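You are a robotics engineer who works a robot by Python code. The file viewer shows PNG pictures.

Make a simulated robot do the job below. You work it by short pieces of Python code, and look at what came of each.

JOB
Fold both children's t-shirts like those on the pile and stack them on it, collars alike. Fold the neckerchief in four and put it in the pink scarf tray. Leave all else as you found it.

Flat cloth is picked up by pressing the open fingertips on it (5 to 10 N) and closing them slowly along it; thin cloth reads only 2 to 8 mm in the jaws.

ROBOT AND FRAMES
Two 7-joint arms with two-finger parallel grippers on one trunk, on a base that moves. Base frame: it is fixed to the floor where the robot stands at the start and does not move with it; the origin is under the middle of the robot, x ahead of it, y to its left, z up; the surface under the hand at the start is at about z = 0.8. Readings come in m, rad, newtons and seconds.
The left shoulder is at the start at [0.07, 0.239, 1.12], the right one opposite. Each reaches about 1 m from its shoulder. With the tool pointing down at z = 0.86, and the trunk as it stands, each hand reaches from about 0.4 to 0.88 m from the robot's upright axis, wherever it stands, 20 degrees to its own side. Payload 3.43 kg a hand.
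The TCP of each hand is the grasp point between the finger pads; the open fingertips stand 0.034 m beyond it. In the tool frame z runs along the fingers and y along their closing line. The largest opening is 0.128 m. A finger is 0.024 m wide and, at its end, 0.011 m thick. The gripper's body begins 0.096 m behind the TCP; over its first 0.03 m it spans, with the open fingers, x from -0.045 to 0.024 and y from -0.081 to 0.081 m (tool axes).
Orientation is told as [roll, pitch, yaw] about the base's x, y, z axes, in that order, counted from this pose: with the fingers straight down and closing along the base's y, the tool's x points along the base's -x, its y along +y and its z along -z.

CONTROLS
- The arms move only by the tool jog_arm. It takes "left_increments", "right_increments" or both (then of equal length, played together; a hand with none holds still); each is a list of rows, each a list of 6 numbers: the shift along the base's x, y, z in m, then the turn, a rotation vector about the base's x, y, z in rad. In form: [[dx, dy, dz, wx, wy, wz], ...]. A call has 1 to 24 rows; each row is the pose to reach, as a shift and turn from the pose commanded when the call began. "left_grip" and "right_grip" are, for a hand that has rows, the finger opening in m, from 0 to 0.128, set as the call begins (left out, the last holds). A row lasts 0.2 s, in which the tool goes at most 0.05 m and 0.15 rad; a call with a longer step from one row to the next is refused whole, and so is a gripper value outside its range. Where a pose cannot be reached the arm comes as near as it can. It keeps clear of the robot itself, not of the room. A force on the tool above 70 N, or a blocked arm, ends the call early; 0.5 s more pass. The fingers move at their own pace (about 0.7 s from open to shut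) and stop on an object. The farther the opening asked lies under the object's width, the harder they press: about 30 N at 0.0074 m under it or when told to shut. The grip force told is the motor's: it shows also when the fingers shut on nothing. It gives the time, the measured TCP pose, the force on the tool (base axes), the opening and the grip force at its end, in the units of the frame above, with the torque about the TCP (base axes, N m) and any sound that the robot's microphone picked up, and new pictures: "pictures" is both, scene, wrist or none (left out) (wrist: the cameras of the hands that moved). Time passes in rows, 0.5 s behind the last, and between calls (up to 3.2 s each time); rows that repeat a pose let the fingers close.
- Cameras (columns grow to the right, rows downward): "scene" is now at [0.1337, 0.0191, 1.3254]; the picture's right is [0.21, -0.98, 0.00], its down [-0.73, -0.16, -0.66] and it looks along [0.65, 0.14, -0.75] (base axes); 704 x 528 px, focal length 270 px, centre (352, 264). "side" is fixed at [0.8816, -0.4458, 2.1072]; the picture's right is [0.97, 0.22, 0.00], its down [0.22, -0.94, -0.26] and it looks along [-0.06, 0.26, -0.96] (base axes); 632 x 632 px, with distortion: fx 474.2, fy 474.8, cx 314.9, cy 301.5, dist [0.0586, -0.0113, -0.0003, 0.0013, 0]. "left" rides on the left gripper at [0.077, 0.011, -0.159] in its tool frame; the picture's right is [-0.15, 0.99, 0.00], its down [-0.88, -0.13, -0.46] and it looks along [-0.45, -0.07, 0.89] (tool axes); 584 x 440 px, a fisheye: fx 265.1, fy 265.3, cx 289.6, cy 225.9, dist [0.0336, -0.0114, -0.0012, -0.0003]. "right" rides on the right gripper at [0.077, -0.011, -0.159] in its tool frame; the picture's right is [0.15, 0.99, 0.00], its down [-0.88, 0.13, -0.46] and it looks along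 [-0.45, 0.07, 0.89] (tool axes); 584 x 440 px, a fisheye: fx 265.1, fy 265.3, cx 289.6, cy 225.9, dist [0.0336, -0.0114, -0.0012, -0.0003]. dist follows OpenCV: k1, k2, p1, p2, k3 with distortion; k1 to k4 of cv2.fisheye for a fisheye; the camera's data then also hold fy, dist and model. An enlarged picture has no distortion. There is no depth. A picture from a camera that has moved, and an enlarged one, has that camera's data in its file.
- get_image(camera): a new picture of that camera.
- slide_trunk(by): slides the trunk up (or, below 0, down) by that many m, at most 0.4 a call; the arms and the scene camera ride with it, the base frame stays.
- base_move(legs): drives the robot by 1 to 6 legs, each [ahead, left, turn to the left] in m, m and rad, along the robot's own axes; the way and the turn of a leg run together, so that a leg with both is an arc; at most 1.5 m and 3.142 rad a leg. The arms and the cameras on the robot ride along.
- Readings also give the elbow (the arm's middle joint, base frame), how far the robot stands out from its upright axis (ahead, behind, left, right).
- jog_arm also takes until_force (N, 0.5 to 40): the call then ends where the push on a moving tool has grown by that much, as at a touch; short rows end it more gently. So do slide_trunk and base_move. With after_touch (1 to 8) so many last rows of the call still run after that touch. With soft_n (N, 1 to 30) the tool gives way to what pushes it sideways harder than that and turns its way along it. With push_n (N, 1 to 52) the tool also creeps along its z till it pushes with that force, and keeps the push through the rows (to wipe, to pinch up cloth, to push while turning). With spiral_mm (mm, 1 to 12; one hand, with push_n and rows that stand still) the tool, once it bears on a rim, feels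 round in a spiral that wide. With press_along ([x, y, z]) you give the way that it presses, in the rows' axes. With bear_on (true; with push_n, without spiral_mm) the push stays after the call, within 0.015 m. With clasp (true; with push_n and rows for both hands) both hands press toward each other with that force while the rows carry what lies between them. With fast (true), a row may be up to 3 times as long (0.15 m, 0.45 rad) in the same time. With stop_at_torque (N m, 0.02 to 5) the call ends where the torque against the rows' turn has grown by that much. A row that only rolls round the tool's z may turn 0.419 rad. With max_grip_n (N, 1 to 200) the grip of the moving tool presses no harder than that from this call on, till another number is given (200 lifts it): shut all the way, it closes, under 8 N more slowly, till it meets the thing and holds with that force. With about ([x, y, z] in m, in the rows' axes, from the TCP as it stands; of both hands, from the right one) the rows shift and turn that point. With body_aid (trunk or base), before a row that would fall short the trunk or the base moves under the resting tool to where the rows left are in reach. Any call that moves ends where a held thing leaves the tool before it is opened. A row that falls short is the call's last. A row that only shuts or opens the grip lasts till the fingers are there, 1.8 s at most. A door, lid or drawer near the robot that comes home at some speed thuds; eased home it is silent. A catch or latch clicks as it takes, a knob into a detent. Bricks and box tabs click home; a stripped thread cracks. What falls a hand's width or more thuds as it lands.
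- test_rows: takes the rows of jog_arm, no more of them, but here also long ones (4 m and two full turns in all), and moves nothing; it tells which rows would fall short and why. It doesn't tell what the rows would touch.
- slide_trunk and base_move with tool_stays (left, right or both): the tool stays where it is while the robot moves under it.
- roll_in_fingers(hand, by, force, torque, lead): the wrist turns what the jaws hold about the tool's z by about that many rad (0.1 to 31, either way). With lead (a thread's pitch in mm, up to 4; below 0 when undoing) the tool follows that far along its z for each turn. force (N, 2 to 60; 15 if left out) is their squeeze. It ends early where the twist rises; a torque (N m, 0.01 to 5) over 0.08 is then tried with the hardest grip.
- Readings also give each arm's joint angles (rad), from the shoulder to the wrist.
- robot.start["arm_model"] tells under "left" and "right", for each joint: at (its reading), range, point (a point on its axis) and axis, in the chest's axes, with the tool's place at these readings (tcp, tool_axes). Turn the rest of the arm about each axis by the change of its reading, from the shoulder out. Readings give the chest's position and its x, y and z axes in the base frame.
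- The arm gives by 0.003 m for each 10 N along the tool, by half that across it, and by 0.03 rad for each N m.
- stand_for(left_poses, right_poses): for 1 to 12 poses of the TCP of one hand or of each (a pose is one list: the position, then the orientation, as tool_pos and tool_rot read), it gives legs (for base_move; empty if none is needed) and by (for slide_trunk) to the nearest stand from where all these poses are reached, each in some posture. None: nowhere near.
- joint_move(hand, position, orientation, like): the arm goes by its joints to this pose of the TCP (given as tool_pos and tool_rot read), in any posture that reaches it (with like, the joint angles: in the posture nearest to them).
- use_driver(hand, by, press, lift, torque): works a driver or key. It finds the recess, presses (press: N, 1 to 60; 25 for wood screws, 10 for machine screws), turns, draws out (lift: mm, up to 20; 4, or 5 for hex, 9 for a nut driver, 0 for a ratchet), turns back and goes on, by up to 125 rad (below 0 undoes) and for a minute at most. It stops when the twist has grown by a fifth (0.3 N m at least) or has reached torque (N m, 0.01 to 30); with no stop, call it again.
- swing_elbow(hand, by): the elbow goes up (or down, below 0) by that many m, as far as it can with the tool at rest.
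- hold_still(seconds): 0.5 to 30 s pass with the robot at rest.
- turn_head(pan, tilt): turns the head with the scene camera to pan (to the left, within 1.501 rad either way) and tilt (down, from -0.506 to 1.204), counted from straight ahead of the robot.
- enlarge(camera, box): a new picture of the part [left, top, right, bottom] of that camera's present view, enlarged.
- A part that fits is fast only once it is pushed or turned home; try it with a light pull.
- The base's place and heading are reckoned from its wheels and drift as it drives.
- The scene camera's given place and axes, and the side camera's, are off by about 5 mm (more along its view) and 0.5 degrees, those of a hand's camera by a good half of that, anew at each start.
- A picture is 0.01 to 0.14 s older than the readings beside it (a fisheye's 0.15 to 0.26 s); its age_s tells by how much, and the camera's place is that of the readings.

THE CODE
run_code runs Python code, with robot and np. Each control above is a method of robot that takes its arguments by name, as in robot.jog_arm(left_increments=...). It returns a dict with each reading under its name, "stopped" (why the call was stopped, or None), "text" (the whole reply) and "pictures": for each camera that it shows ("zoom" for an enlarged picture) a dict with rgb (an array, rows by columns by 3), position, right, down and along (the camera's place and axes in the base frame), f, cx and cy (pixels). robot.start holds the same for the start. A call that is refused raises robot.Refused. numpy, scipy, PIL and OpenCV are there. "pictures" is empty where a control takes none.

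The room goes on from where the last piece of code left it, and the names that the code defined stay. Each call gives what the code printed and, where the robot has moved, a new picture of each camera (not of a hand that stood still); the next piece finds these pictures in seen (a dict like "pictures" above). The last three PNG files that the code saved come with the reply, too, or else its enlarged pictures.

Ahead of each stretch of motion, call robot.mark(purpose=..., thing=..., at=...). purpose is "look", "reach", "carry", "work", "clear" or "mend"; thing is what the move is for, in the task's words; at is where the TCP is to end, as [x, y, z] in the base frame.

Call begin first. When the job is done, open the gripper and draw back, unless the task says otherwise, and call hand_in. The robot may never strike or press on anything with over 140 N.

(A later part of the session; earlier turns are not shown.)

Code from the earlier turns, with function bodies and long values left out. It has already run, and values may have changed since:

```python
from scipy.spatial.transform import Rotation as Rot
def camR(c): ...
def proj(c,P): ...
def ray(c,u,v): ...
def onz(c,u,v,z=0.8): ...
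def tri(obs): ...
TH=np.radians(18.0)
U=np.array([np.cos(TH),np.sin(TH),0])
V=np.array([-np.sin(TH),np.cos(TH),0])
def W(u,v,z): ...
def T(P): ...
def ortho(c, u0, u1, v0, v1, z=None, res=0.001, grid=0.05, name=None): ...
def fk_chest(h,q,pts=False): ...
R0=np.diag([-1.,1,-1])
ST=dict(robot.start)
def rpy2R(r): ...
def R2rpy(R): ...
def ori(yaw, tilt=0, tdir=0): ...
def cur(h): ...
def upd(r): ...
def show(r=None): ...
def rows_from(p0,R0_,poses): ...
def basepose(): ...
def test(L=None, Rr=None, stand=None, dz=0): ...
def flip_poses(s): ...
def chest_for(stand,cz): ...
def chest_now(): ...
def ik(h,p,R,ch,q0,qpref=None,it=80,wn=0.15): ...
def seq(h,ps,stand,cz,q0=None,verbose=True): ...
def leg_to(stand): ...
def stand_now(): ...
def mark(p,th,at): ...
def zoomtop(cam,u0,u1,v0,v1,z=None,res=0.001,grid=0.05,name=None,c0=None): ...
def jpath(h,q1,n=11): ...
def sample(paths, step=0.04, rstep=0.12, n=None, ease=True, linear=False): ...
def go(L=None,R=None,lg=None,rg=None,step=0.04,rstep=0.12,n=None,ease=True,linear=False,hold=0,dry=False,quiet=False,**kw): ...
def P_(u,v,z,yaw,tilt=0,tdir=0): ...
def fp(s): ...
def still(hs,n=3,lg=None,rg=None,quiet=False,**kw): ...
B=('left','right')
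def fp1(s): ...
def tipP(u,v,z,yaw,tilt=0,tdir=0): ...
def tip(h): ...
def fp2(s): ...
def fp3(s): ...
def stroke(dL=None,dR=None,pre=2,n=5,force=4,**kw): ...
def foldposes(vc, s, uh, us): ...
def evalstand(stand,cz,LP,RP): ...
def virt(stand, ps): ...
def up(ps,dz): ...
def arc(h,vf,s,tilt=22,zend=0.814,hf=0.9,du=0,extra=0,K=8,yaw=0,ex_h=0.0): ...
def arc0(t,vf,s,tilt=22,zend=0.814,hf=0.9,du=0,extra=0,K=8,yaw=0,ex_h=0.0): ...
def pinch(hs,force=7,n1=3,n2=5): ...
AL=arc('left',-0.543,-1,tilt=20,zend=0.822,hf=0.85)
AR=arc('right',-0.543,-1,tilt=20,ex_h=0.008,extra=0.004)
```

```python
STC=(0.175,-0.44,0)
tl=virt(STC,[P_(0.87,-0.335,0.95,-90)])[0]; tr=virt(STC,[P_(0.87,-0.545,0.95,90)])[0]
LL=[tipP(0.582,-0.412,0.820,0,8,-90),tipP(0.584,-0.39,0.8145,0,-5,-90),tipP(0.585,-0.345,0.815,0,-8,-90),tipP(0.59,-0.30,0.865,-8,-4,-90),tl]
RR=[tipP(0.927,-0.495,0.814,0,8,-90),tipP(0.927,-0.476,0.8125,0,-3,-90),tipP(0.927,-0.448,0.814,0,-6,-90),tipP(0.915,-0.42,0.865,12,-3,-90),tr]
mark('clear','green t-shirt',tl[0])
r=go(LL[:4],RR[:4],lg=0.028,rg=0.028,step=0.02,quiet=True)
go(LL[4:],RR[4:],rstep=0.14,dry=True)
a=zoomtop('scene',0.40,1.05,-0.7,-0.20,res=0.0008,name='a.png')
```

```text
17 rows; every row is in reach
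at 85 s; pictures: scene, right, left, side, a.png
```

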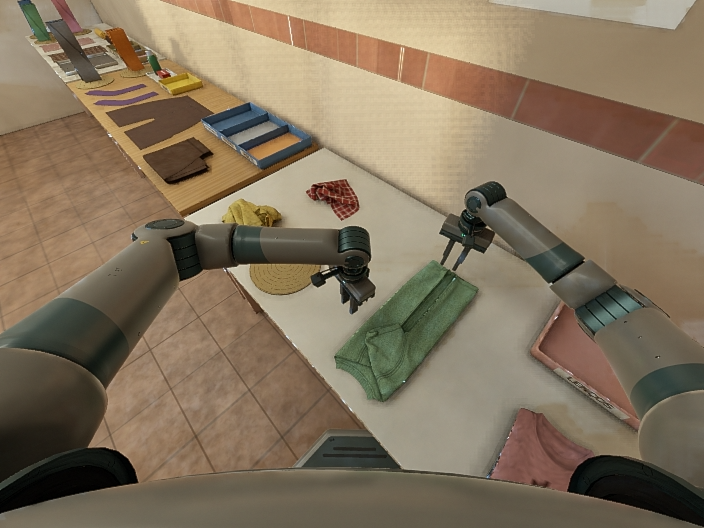

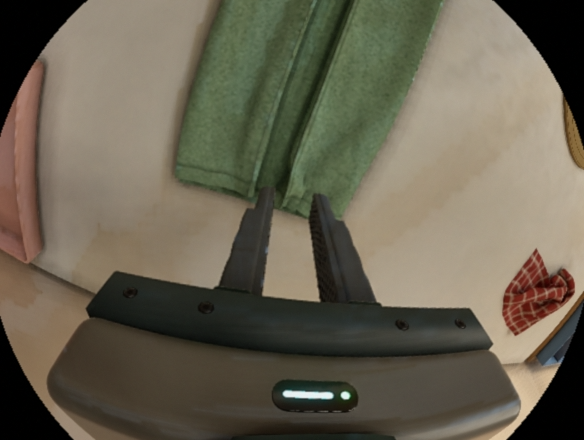

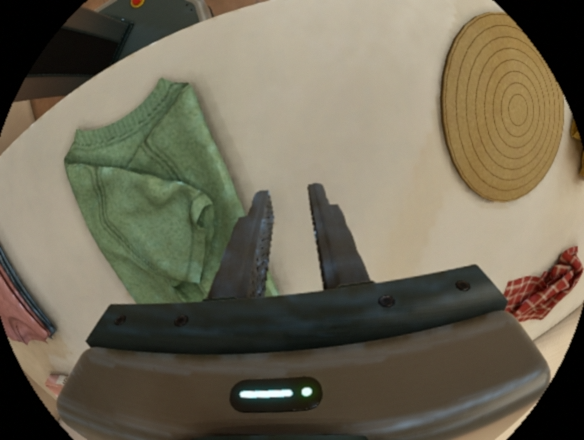

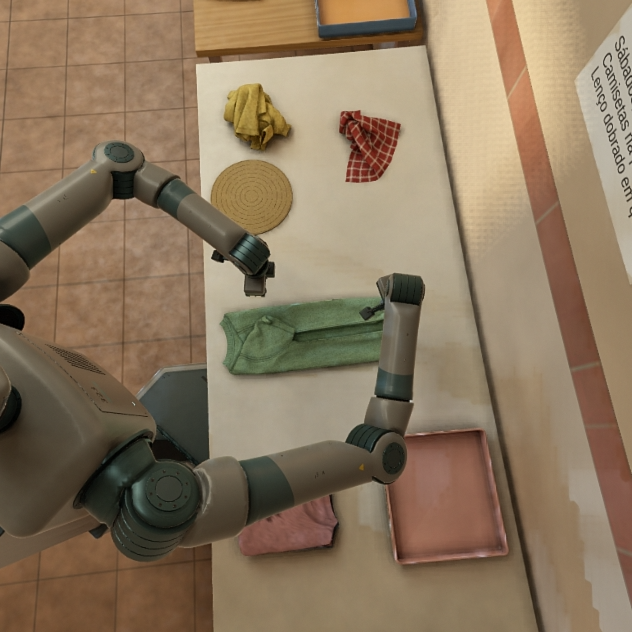

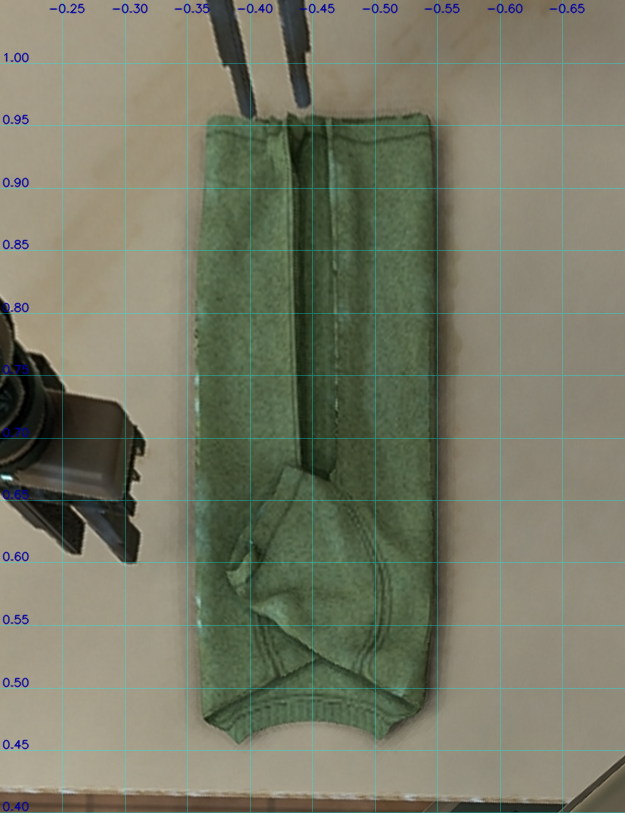

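```python
mark('reach','green t-shirt',W(0.87,-0.335,0.95))
r=go(LL[4:],RR[4:],rstep=0.14,lg=0.04,rg=0.04,quiet=True)
r=upd(robot.base_move(legs=[leg_to(STC)])); show(r); print(stand_now())
ortho(robot.get_image(camera='right')['pictures']['right'],0.62,1.02,-0.65,-0.25,res=0.0007,name='c.png');
ortho(robot.get_image(camera='left')['pictures']['left'],0.62,1.02,-0.65,-0.25,res=0.0007,name='b.png');
a=zoomtop('scene',0.40,1.05,-1.05,-0.25,res=0.0008,name='a.png')
```

```text
left uvz [ 0.8757 -0.3433  0.9508] F [-0.1 -0.1 -0.4] w 0.0398 gf 0.2 q [ 1.3   0.35 -1.57  1.27  1.35 -1.4  -0.62] elb [ 0.65 -0.09  1.25]
right uvz [ 0.871  -0.5537  0.9483] F [ 0.6  0.4 -0.4] w 0.0401 gf 0.2 q [ 1.11  0.32 -1.22  1.29  1.09 -1.62 -0.7 ] elb [ 0.63 -0.79  1.18]
t 92.0 stopped None
(np.float64(0.1786), np.float64(-0.4399), np.float64(-0.41))
at 92 s; pictures: scene, right, left, side, c.png, b.png, a.png
```

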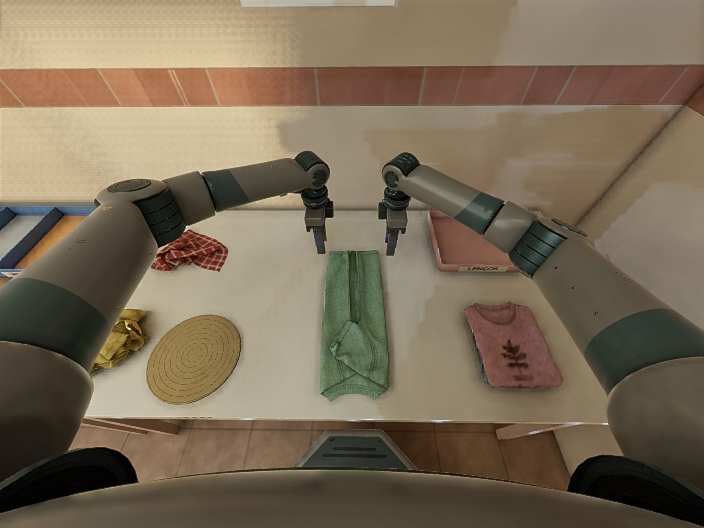

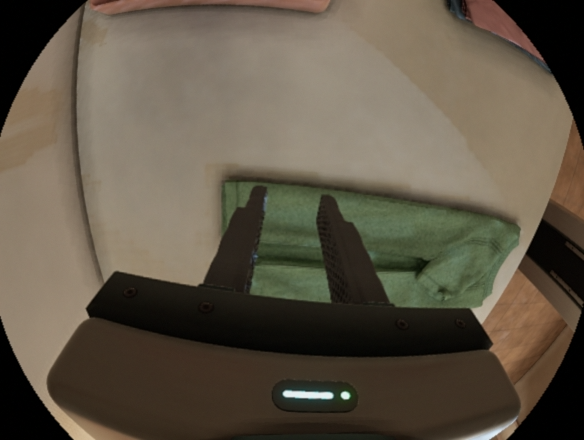

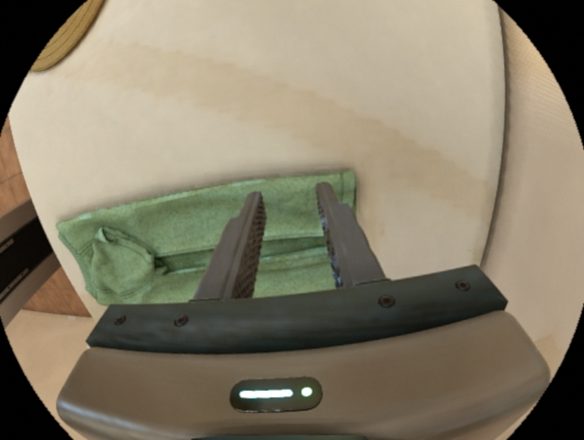

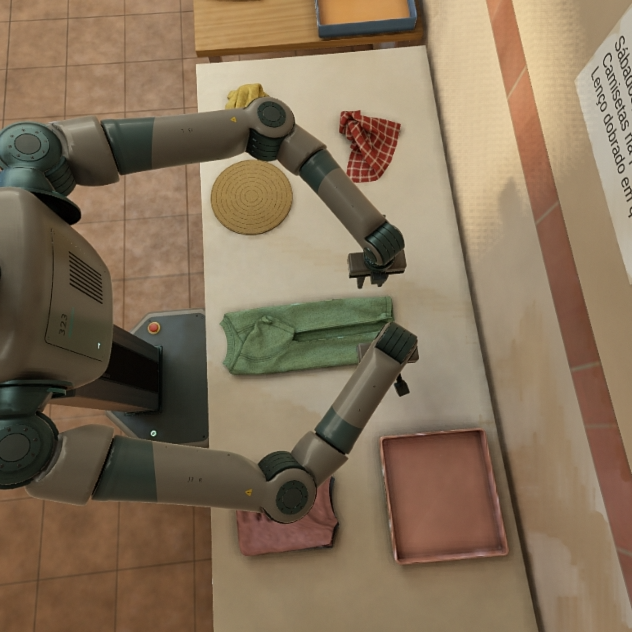

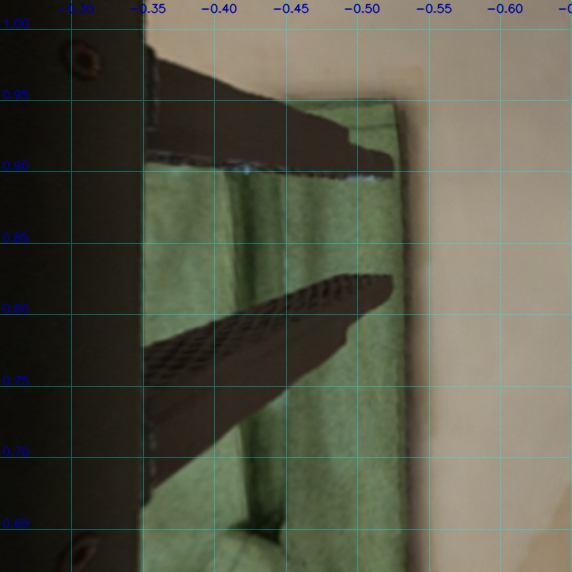

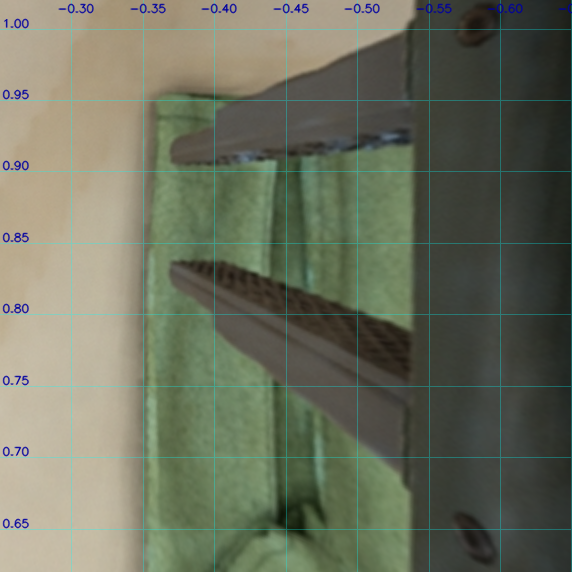

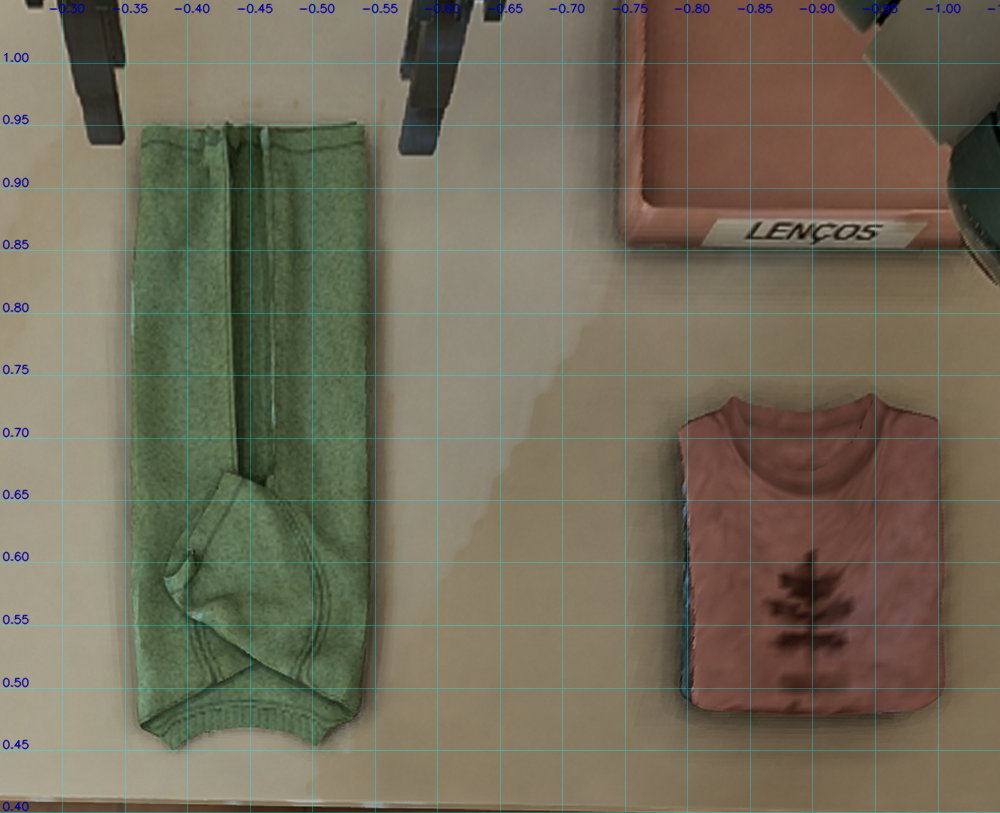

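```python
def ori2(yaw,tu=0,tv=0):
    R=Rot.from_euler('z',TH+np.radians(yaw)).as_matrix()@R0
    R=Rot.from_rotvec(np.cross([0,0,-1.],V)*np.radians(tv)).as_matrix()@R
    return Rot.from_rotvec(np.cross([0,0,-1.],U)*np.radians(tu)).as_matrix()@R
def tip2(u,v,z,yaw,tu=0,tv=0):
    R=ori2(yaw,tu,tv); return (W(u,v,z)-0.034*R[:,2],R)
def halfarc(t,uend,s,lean,tilt=12,zend=0.825,hf=0.8,vend=None,K=8):
    uf=(t[0]+uend)/2; r=(t[0]-uend)/2; out=[]; vend=t[1] if vend is None else vend
    for a in np.linspace(0,np.pi,K+1)[1:]:
        f=a/np.pi
        out.append(tip2(uf+r*np.cos(a),t[1]+(vend-t[1])*f,t[2]+(zend-t[2])*f+hf*r*np.sin(a),-90*s,tilt*f,-s*lean))
    return out
for lean in (0,3,6,9):
    LP=[tip2(0.9215,-0.375,0.803,-90,0,-lean)]+halfarc((0.9215,-0.375,0.803),0.545,1,lean); RP=[tip2(0.9215,-0.513,0.803,90,0,lean)]+halfarc((0.9215,-0.513,0.803),0.545,-1,lean)
    print(lean,test(LP,RP))
```

```text
0 every row is in reach
3 every row is in reach
6 every row is in reach
9 every row is in reach
at 92 s; pictures: scene, side
```

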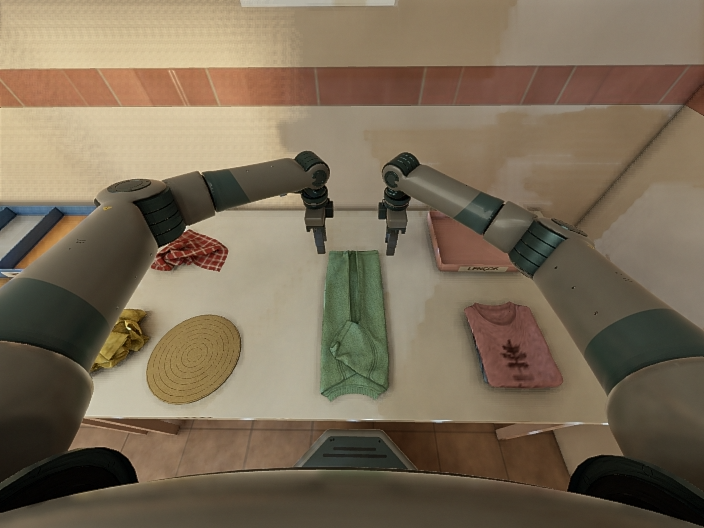

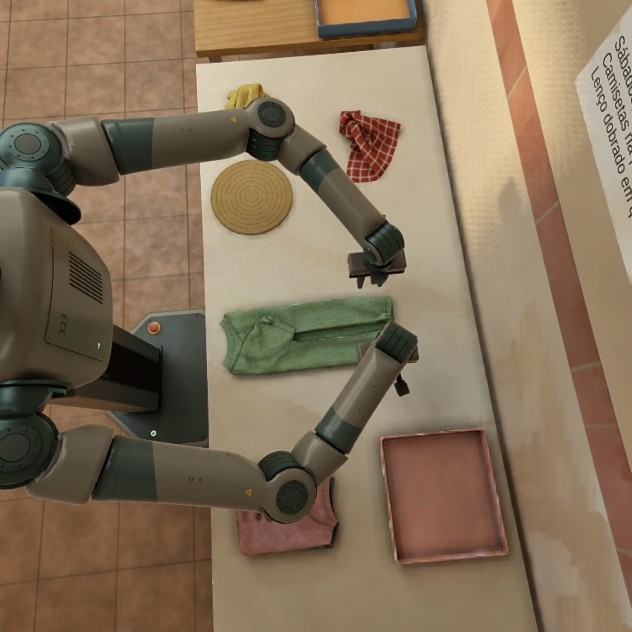

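```python
mark('reach','green t-shirt',W(0.9215,-0.375,0.838))
r=go([tip2(0.918,-0.371,0.845,-90,0,-2),tip2(0.9205,-0.375,0.809,-90,0,-2)],[tip2(0.918,-0.517,0.845,90,0,2),tip2(0.9205,-0.513,0.809,90,0,2)],lg=0.045,rg=0.045,step=0.03)
if abs(tip('left')[2]-0.809)<0.005 and abs(tip('right')[2]-0.809)<0.005: r=pinch(B,force=8)
a=zoomtop('scene',0.40,1.05,-0.65,-0.25,res=0.0008,name='a.png')
```

```text
left uvz [ 0.9185 -0.3742  0.8416] F [ 0.1 -0.4 -0.8] w 0.0451 gf 0.0 q [ 1.17  0.11 -1.55  0.75  1.33 -1.24 -0.9 ] elb [ 0.65 -0.19  1.19]
right uvz [ 0.9209 -0.5158  0.8424] F [0.7 0.4 0.3] w 0.0454 gf 0.2 q [ 1.07  0.08 -1.23  0.72  1.04 -1.36 -0.97] elb [ 0.63 -0.68  1.16]
t 94.5 stopped None
pressed [(0.8396, 6.7), (0.8383, 8.6)]
left uvz [ 0.9187 -0.3746  0.8395] F [-1.6 -1.   6.8] w 0.0055 gf 28.3 q [ 1.16  0.1  -1.54  0.71  1.32 -1.23 -0.92] elb [ 0.65 -0.2   1.19]
right uvz [ 0.9195 -0.518   0.8384] F [-1.  -1.6  8.2] w 0.0057 gf 25.8 q [ 1.06  0.06 -1.22  0.69  1.05 -1.34 -1.  ] elb [ 0.63 -0.68  1.16]
t 97.8 stopped None
at 98 s; pictures: scene, right, left, side, a.png
```

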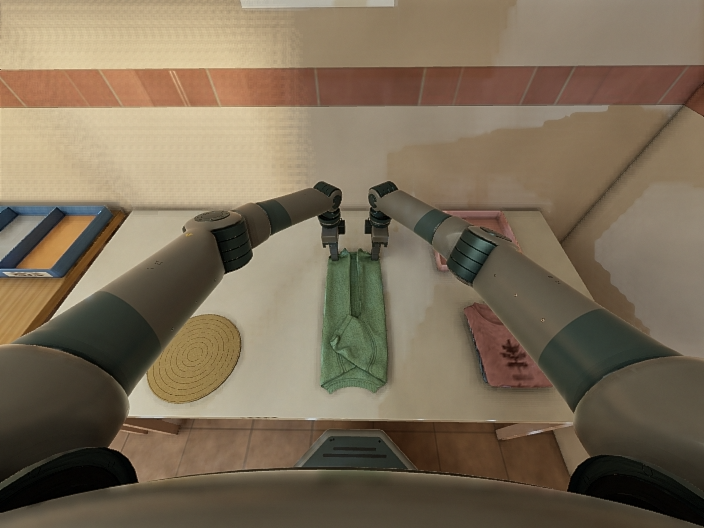

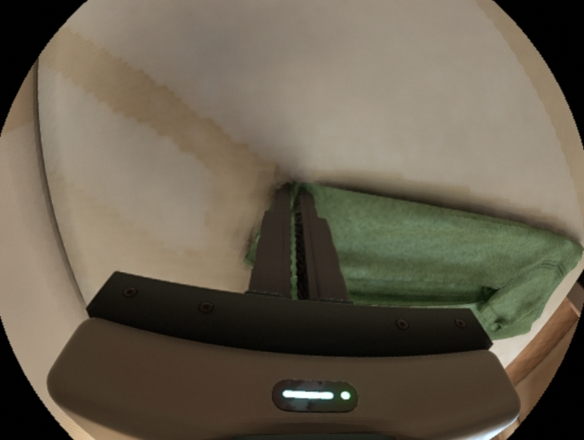

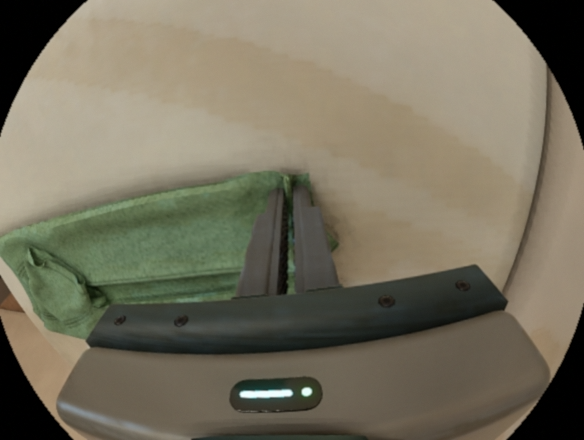

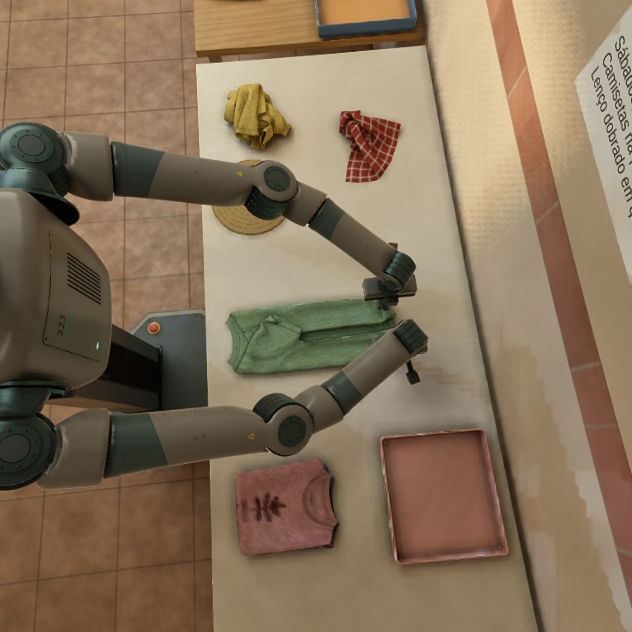

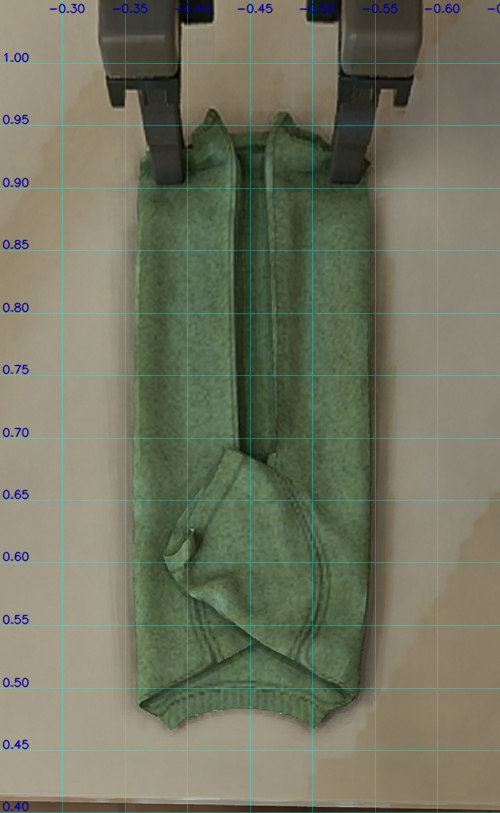

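```python
AL=halfarc(tip('left'),0.54,1,2,tilt=14,zend=0.826,hf=0.85,vend=-0.372); AR=halfarc(tip('right'),0.54,-1,2,tilt=14,zend=0.826,hf=0.85,vend=-0.515)
mark('work','green t-shirt',AL[-1][0])
r=go(AL,AR,step=0.033); print(tip('left'),tip('right'))
a=zoomtop('side',0.40,0.85,-0.65,-0.25,res=0.0007,name='a.png')
```

```text
left uvz [ 0.532  -0.3724  0.8563] F [1.  0.2 0.3] w 0.0054 gf 27.8 q [ 0.94  0.46 -1.87  2.28  0.53 -1.6   0.35] elb [ 0.57 -0.04  1.12]
right uvz [ 0.5313 -0.5147  0.8552] F [-0.1  0.3  0.9] w 0.0054 gf 25.7 q [ 0.8   0.49 -1.71  2.27  0.49 -1.67  0.2 ] elb [ 0.53 -0.85  1.08]
t 102.6 stopped None
[ 0.5402 -0.3736  0.8233] [ 0.5394 -0.5137  0.8222]
at 103 s; pictures: scene, right, left, side, a.png
```

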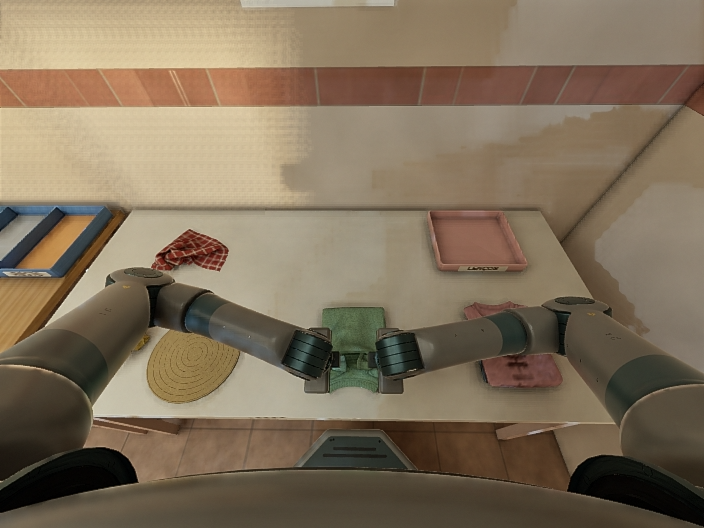

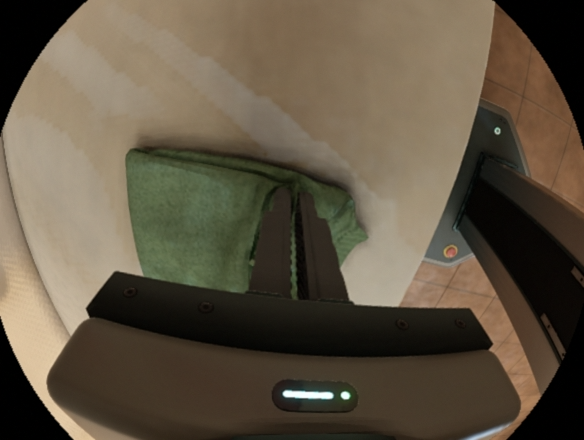

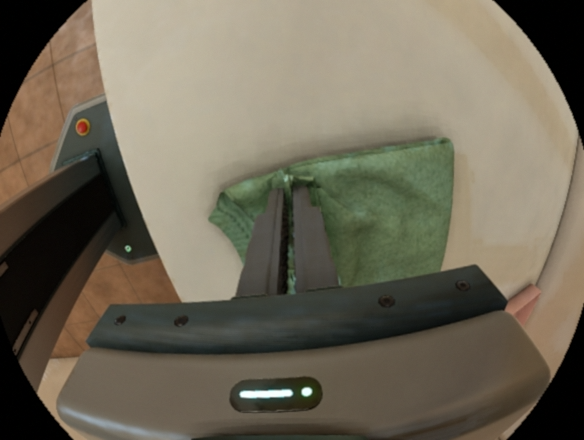

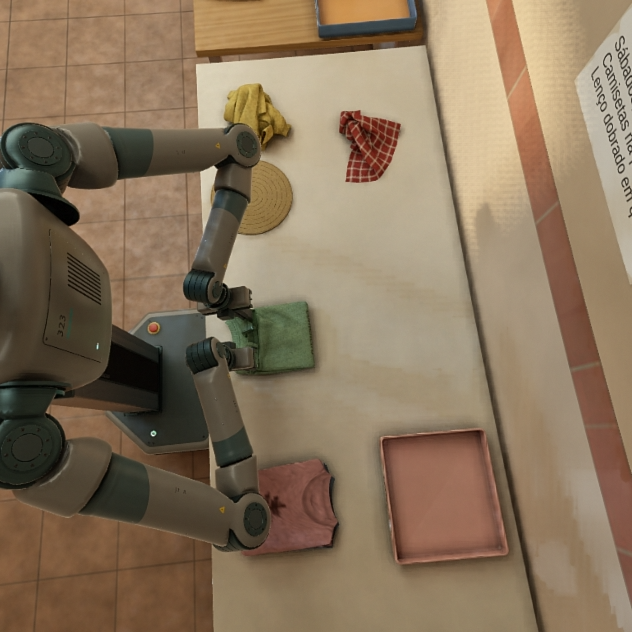

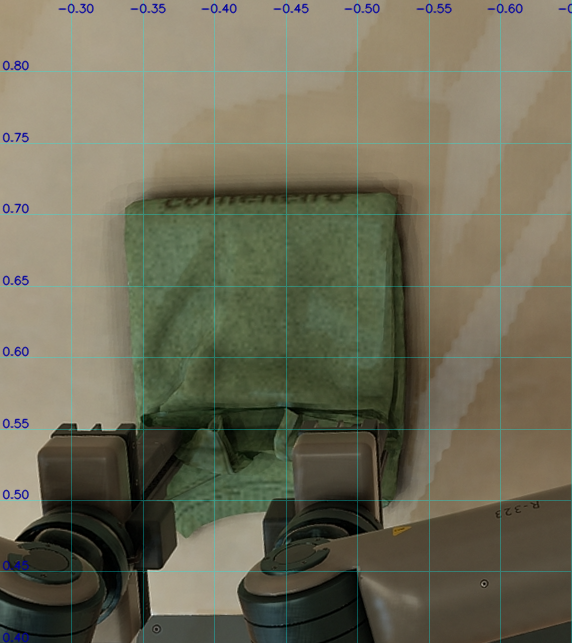

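```python
mark('clear','green t-shirt',W(0.545,-0.372,0.885))
r=go([tip2(0.537,-0.373,0.828,-90,8,-2),tip2(0.545,-0.372,0.852,-90,0,-2)],[tip2(0.537,-0.514,0.828,90,8,2),tip2(0.545,-0.515,0.852,90,0,2)],lg=0.06,rg=0.06,n=5)
a=robot.enlarge(camera='scene',box=[290,290,420,410])['pictures']['zoom']
a=robot.enlarge(camera='left',box=[190,110,460,310])['pictures']['zoom']
a=robot.enlarge(camera='right',box=[110,110,400,310])['pictures']['zoom']
```

```text
left uvz [ 0.5461 -0.3693  0.8853] F [ 0.7 -0.1 -0.6] w 0.0602 gf 0.1 q [ 1.05  0.5  -1.76  2.22  0.92 -1.48  0.22] elb [ 0.59 -0.03  1.16]
right uvz [ 0.5468 -0.5156  0.8844] F [-0.8  0.7  0.6] w 0.06 gf 0.1 q [ 0.9   0.5  -1.58  2.21  0.89 -1.61  0.11] elb [ 0.55 -0.86  1.12]
t 105.0 stopped None
at 105 s; pictures: scene, right, left, side, 148_zoom.png, 149_zoom.png, 150_zoom.png
```

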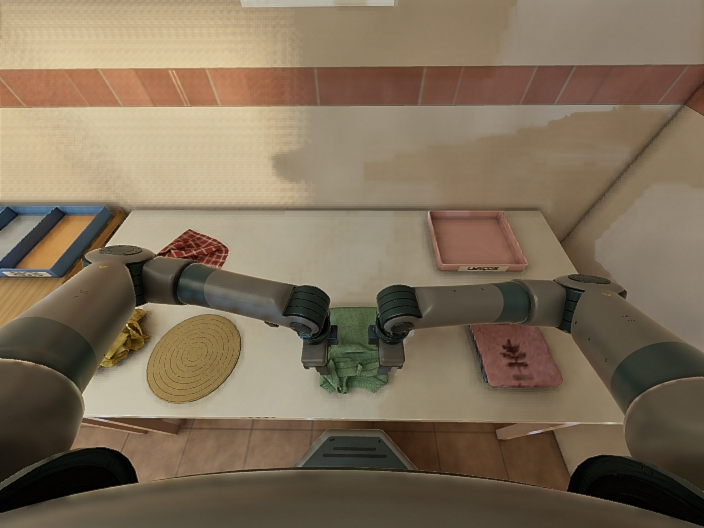

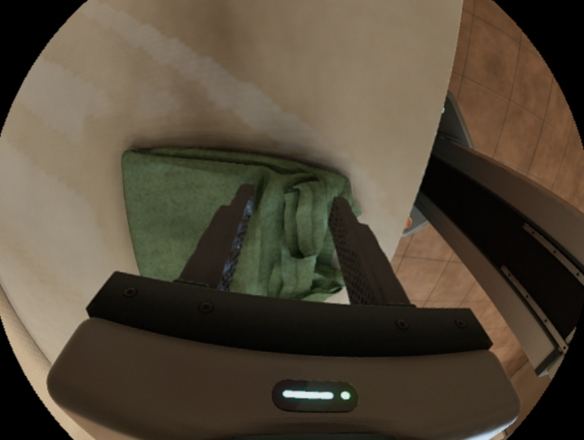

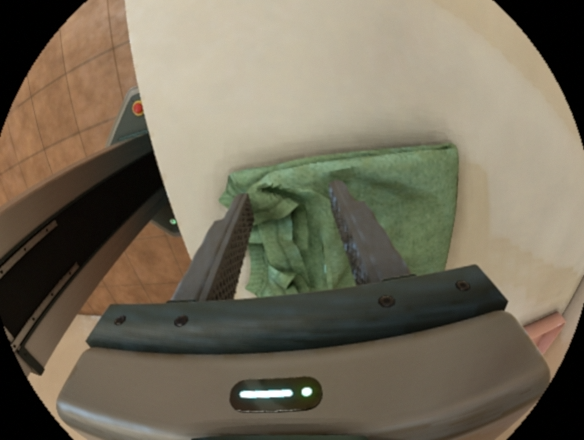

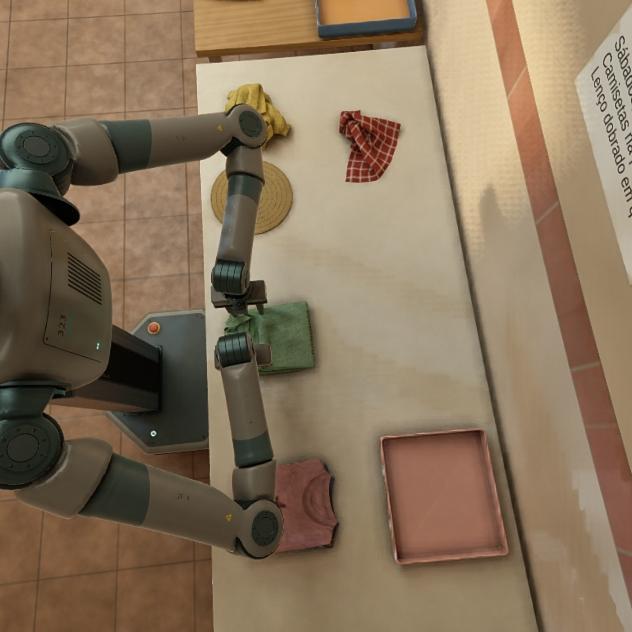

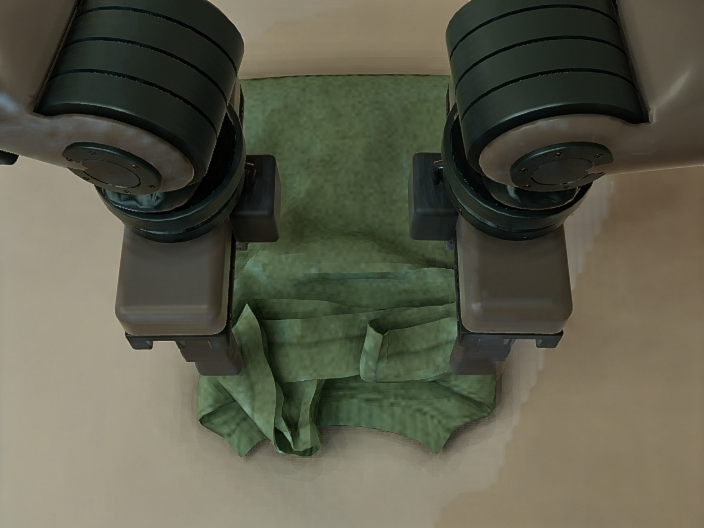

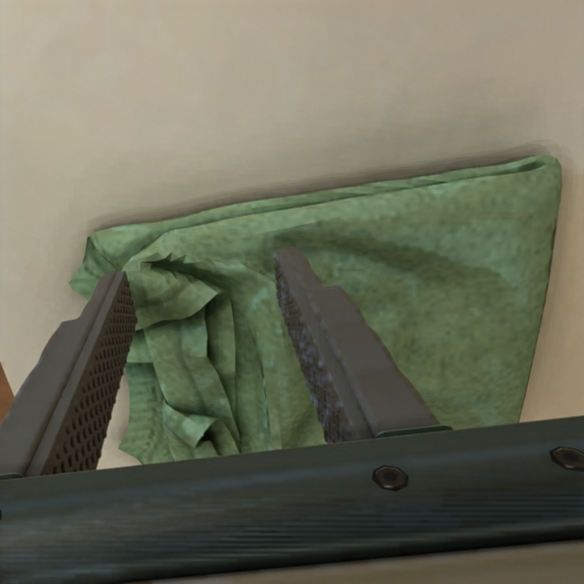

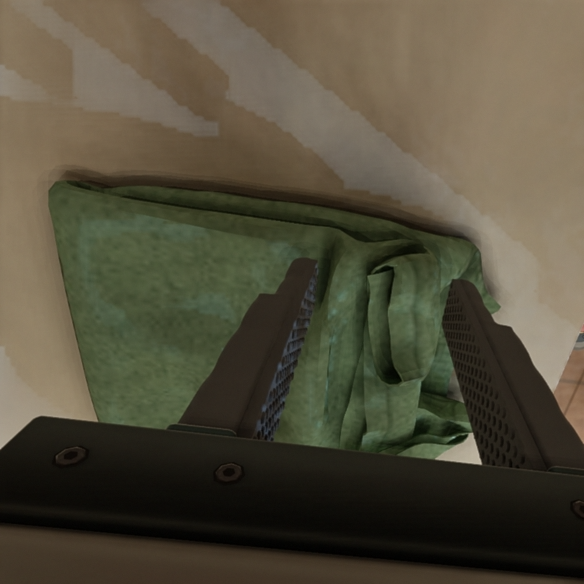

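```python
ortho(seen['left'],0.36,0.76,-0.6,-0.25,z=0.82,res=0.0006,name='b.png');
ortho(seen['right'],0.36,0.76,-0.65,-0.3,z=0.82,res=0.0006,name='c.png');
LP=[tip2(0.56,-0.378,0.81,-90,-6,-2),tip2(0.48,-0.378,0.81,-90,-6,-2),tip2(0.405,-0.378,0.81,-90,-6,-2),tip2(0.405,-0.378,0.86,-90,0,-2)]
RP=[tip2(0.56,-0.51,0.81,90,-6,2),tip2(0.48,-0.51,0.81,90,-6,2),tip2(0.405,-0.51,0.81,90,-6,2),tip2(0.405,-0.51,0.86,90,0,2)]
print('here',test(LP,RP))
LP2=LP+[tip2(0.34,-0.374,0.86,-90,40,-2),tip2(0.40,-0.374,0.80,-90,50,-2),tip2(0.45,-0.374,0.95,-90,25,-2),tip2(0.5,-0.374,1.12,-90,10,-2)]
RP2=RP+[tip2(0.34,-0.514,0.86,90,40,2),tip2(0.40,-0.514,0.80,90,50,2),tip2(0.45,-0.514,0.95,90,25,2),tip2(0.5,-0.514,1.12,90,10,2)]
for u0 in (0.05,0.0,-0.05,-0.1): print(u0,test(LP2,RP2,(u0,-0.444,0)))
```

```text
here every row is in reach
0.05 every row is in reach
0.0 every row is in reach
-0.05 every row is in reach
-0.1 every row is in reach
at 105 s; pictures: scene, side, b.png, c.png
```

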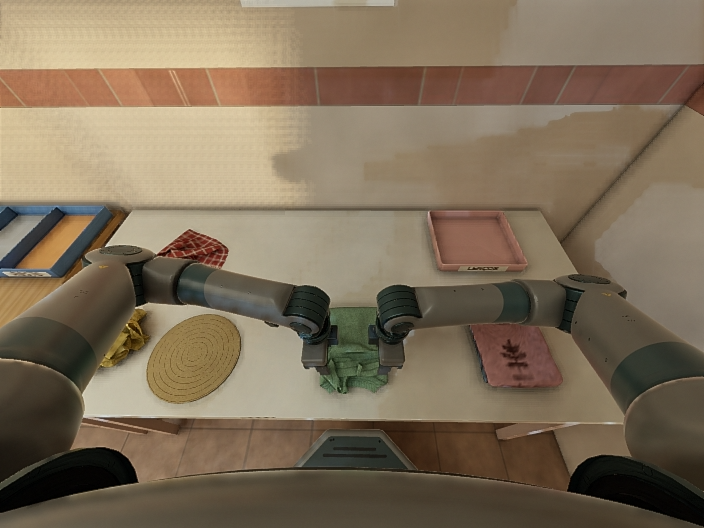

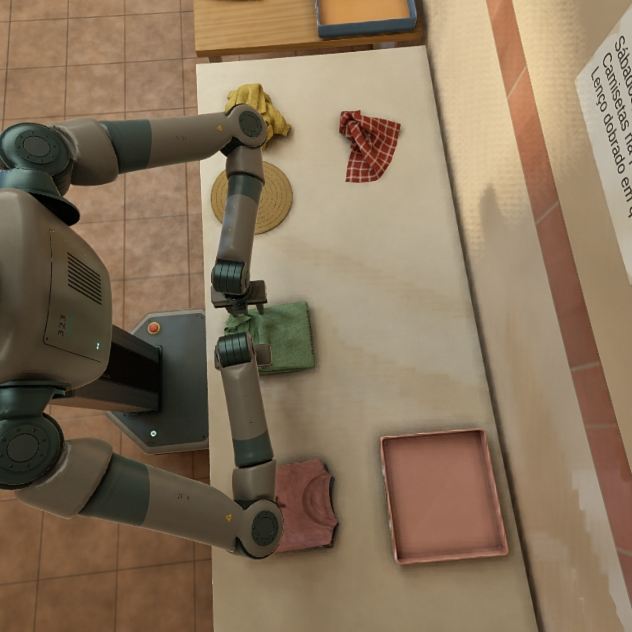

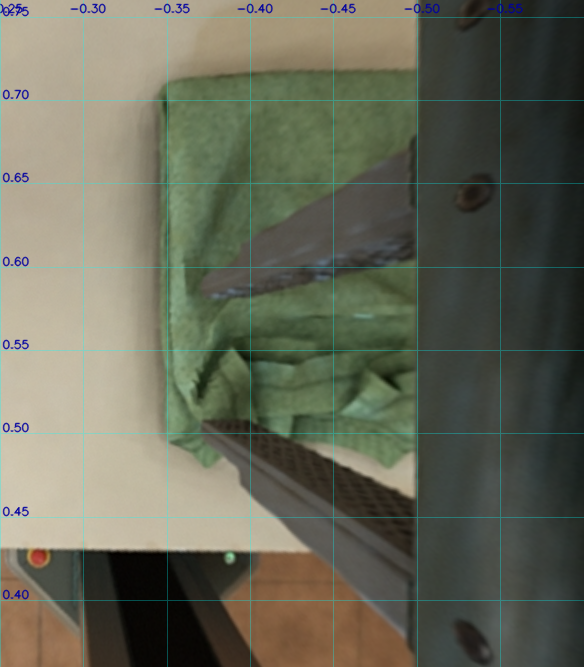

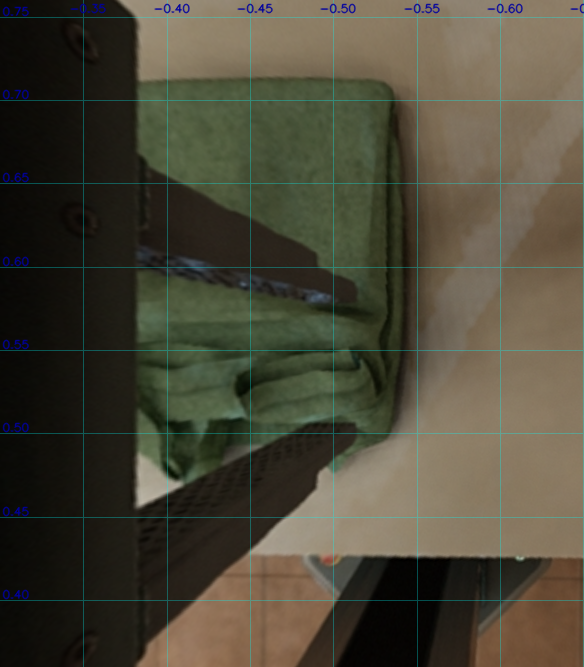

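```python
mark('work','green t-shirt',W(0.543,-0.382,0.85))
r=go([tip2(0.57,-0.38,0.845,-90,0,-3),tip2(0.576,-0.383,0.817,-90,0,-3)],[tip2(0.57,-0.508,0.845,90,0,3),tip2(0.576,-0.505,0.817,90,0,3)],lg=0.004,rg=0.004,step=0.018)
r=go([tip2(0.545,-0.383,0.8165,-90,0,-3)],[tip2(0.545,-0.505,0.8165,90,0,3)],lg=0.11,rg=0.11,n=3,ease=False)
a=robot.enlarge(camera='scene',box=[290,290,420,410])['pictures']['zoom']
a=robot.enlarge(camera='left',box=[160,110,460,310])['pictures']['zoom']
a=robot.enlarge(camera='right',box=[110,110,420,310])['pictures']['zoom']
```

```text
left uvz [ 0.5747 -0.382   0.851 ] F [0.3 0.5 1.4] w 0.0044 gf 1.1 q [ 1.02  0.48 -1.76  2.07  0.92 -1.4   0.12] elb [ 0.59 -0.04  1.15]
right uvz [ 0.5757 -0.5062  0.8522] F [-0.5 -0.2  0.6] w 0.002 gf 18.2 q [ 0.88  0.48 -1.58  2.07  0.87 -1.52  0.01] elb [ 0.55 -0.85  1.11]
t 106.6 stopped None
left uvz [ 0.5456 -0.3807  0.8503] F [0.2 0.6 0.5] w 0.1098 gf 0.5 q [ 0.99  0.48 -1.78  2.14  0.87 -1.44  0.19] elb [ 0.58 -0.04  1.14]
right uvz [ 0.5452 -0.5068  0.8509] F [ 0.2  0.2 -0.1] w 0.1097 gf 0.2 q [ 0.85  0.49 -1.61  2.14  0.83 -1.55  0.07] elb [ 0.54 -0.86  1.1 ]
t 108.5 stopped None
at 109 s; pictures: scene, right, left, side, 160_zoom.png, 161_zoom.png, 162_zoom.png
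```

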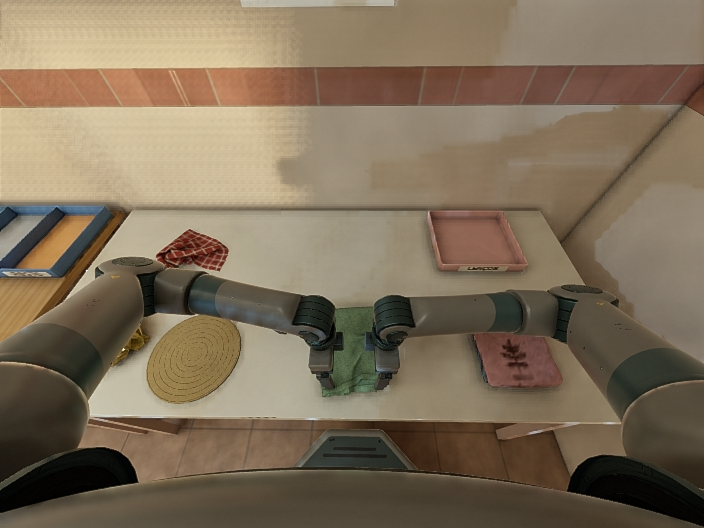

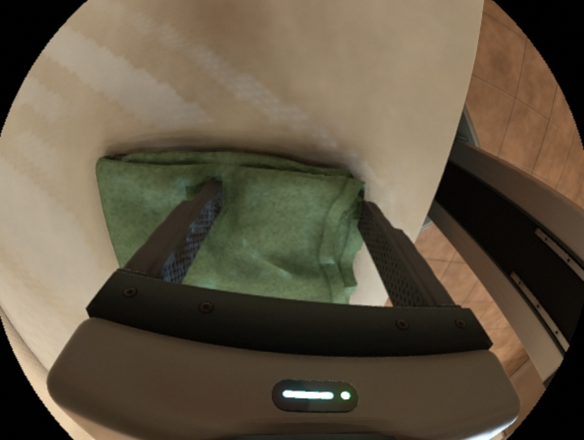

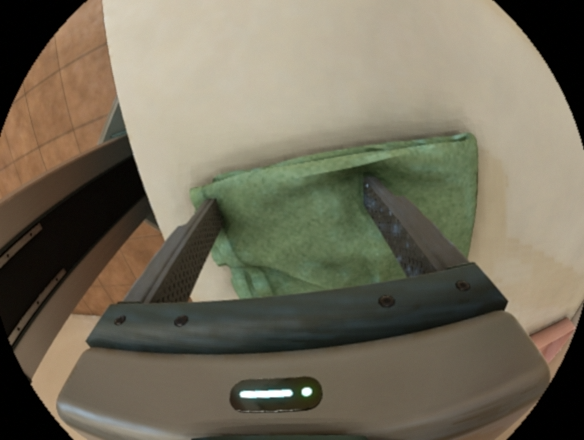

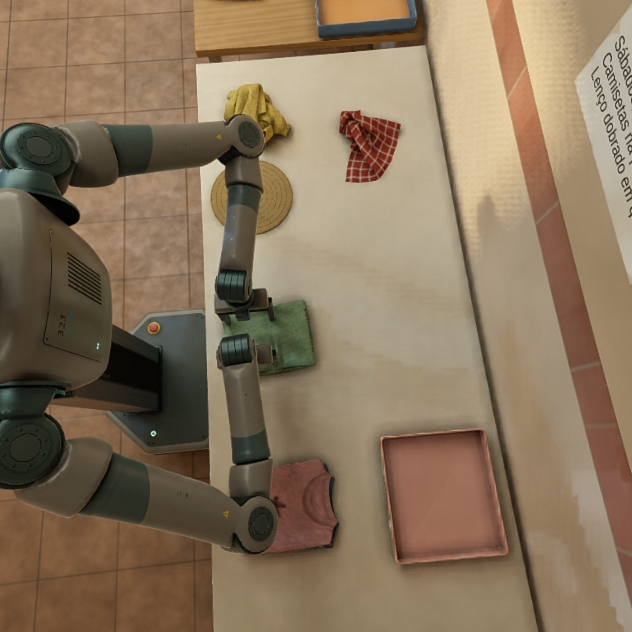

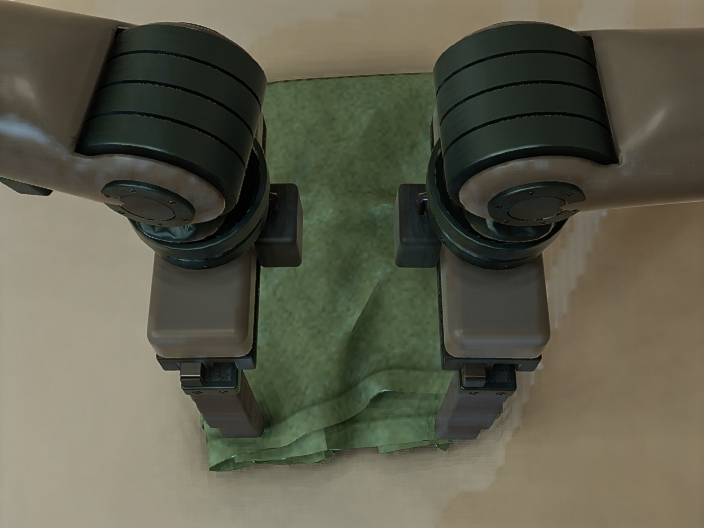

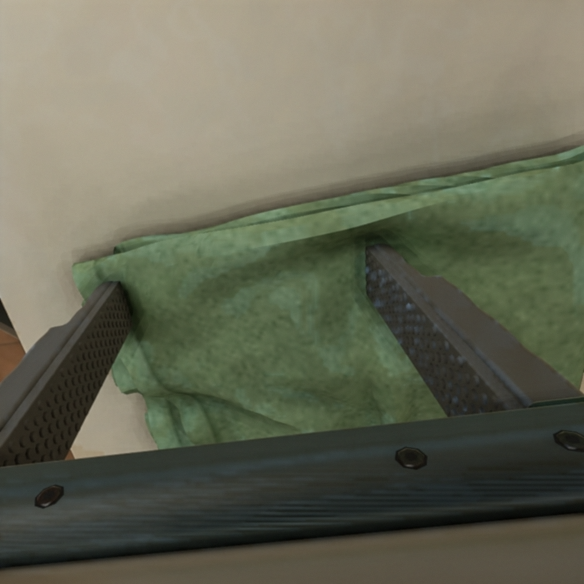

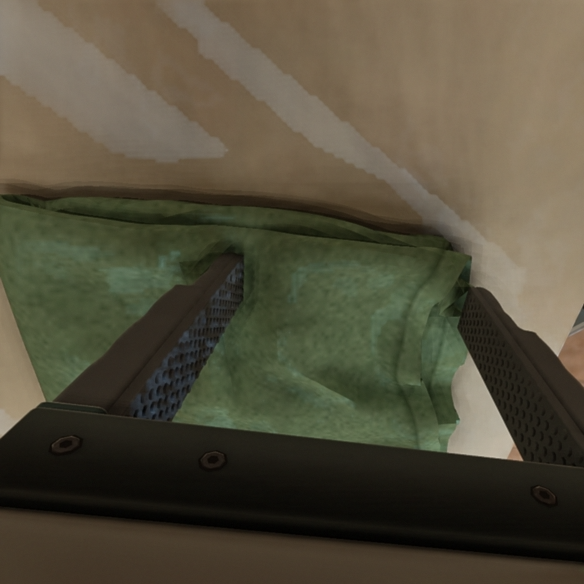

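```python
ortho(seen['left'],0.36,0.76,-0.6,-0.25,z=0.812,res=0.0006,name='b.png');
ortho(seen['right'],0.36,0.76,-0.65,-0.3,z=0.812,res=0.0006,name='c.png');
a=zoomtop('scene',0.36,0.76,-0.62,-0.27,z=0.812,res=0.0006,name='a.png')
print('edge L',[T(onz(seen['left'],u,v,0.80)).round(4) for u,v in[(117,130),(106,40)]])
print('edge R',[T(onz(seen['right'],u,v,0.80)).round(4) for u,v in[(463,110),(478,30)]])
```

```text
edge L [array([ 0.4084, -0.2976,  0.8   ]), array([ 0.4182, -0.2176,  0.8   ])]
edge R [array([ 0.4112, -0.6085,  0.8   ]), array([ 0.413, -0.683,  0.8  ])]
at 109 s; pictures: b.png, c.png, a.png
```

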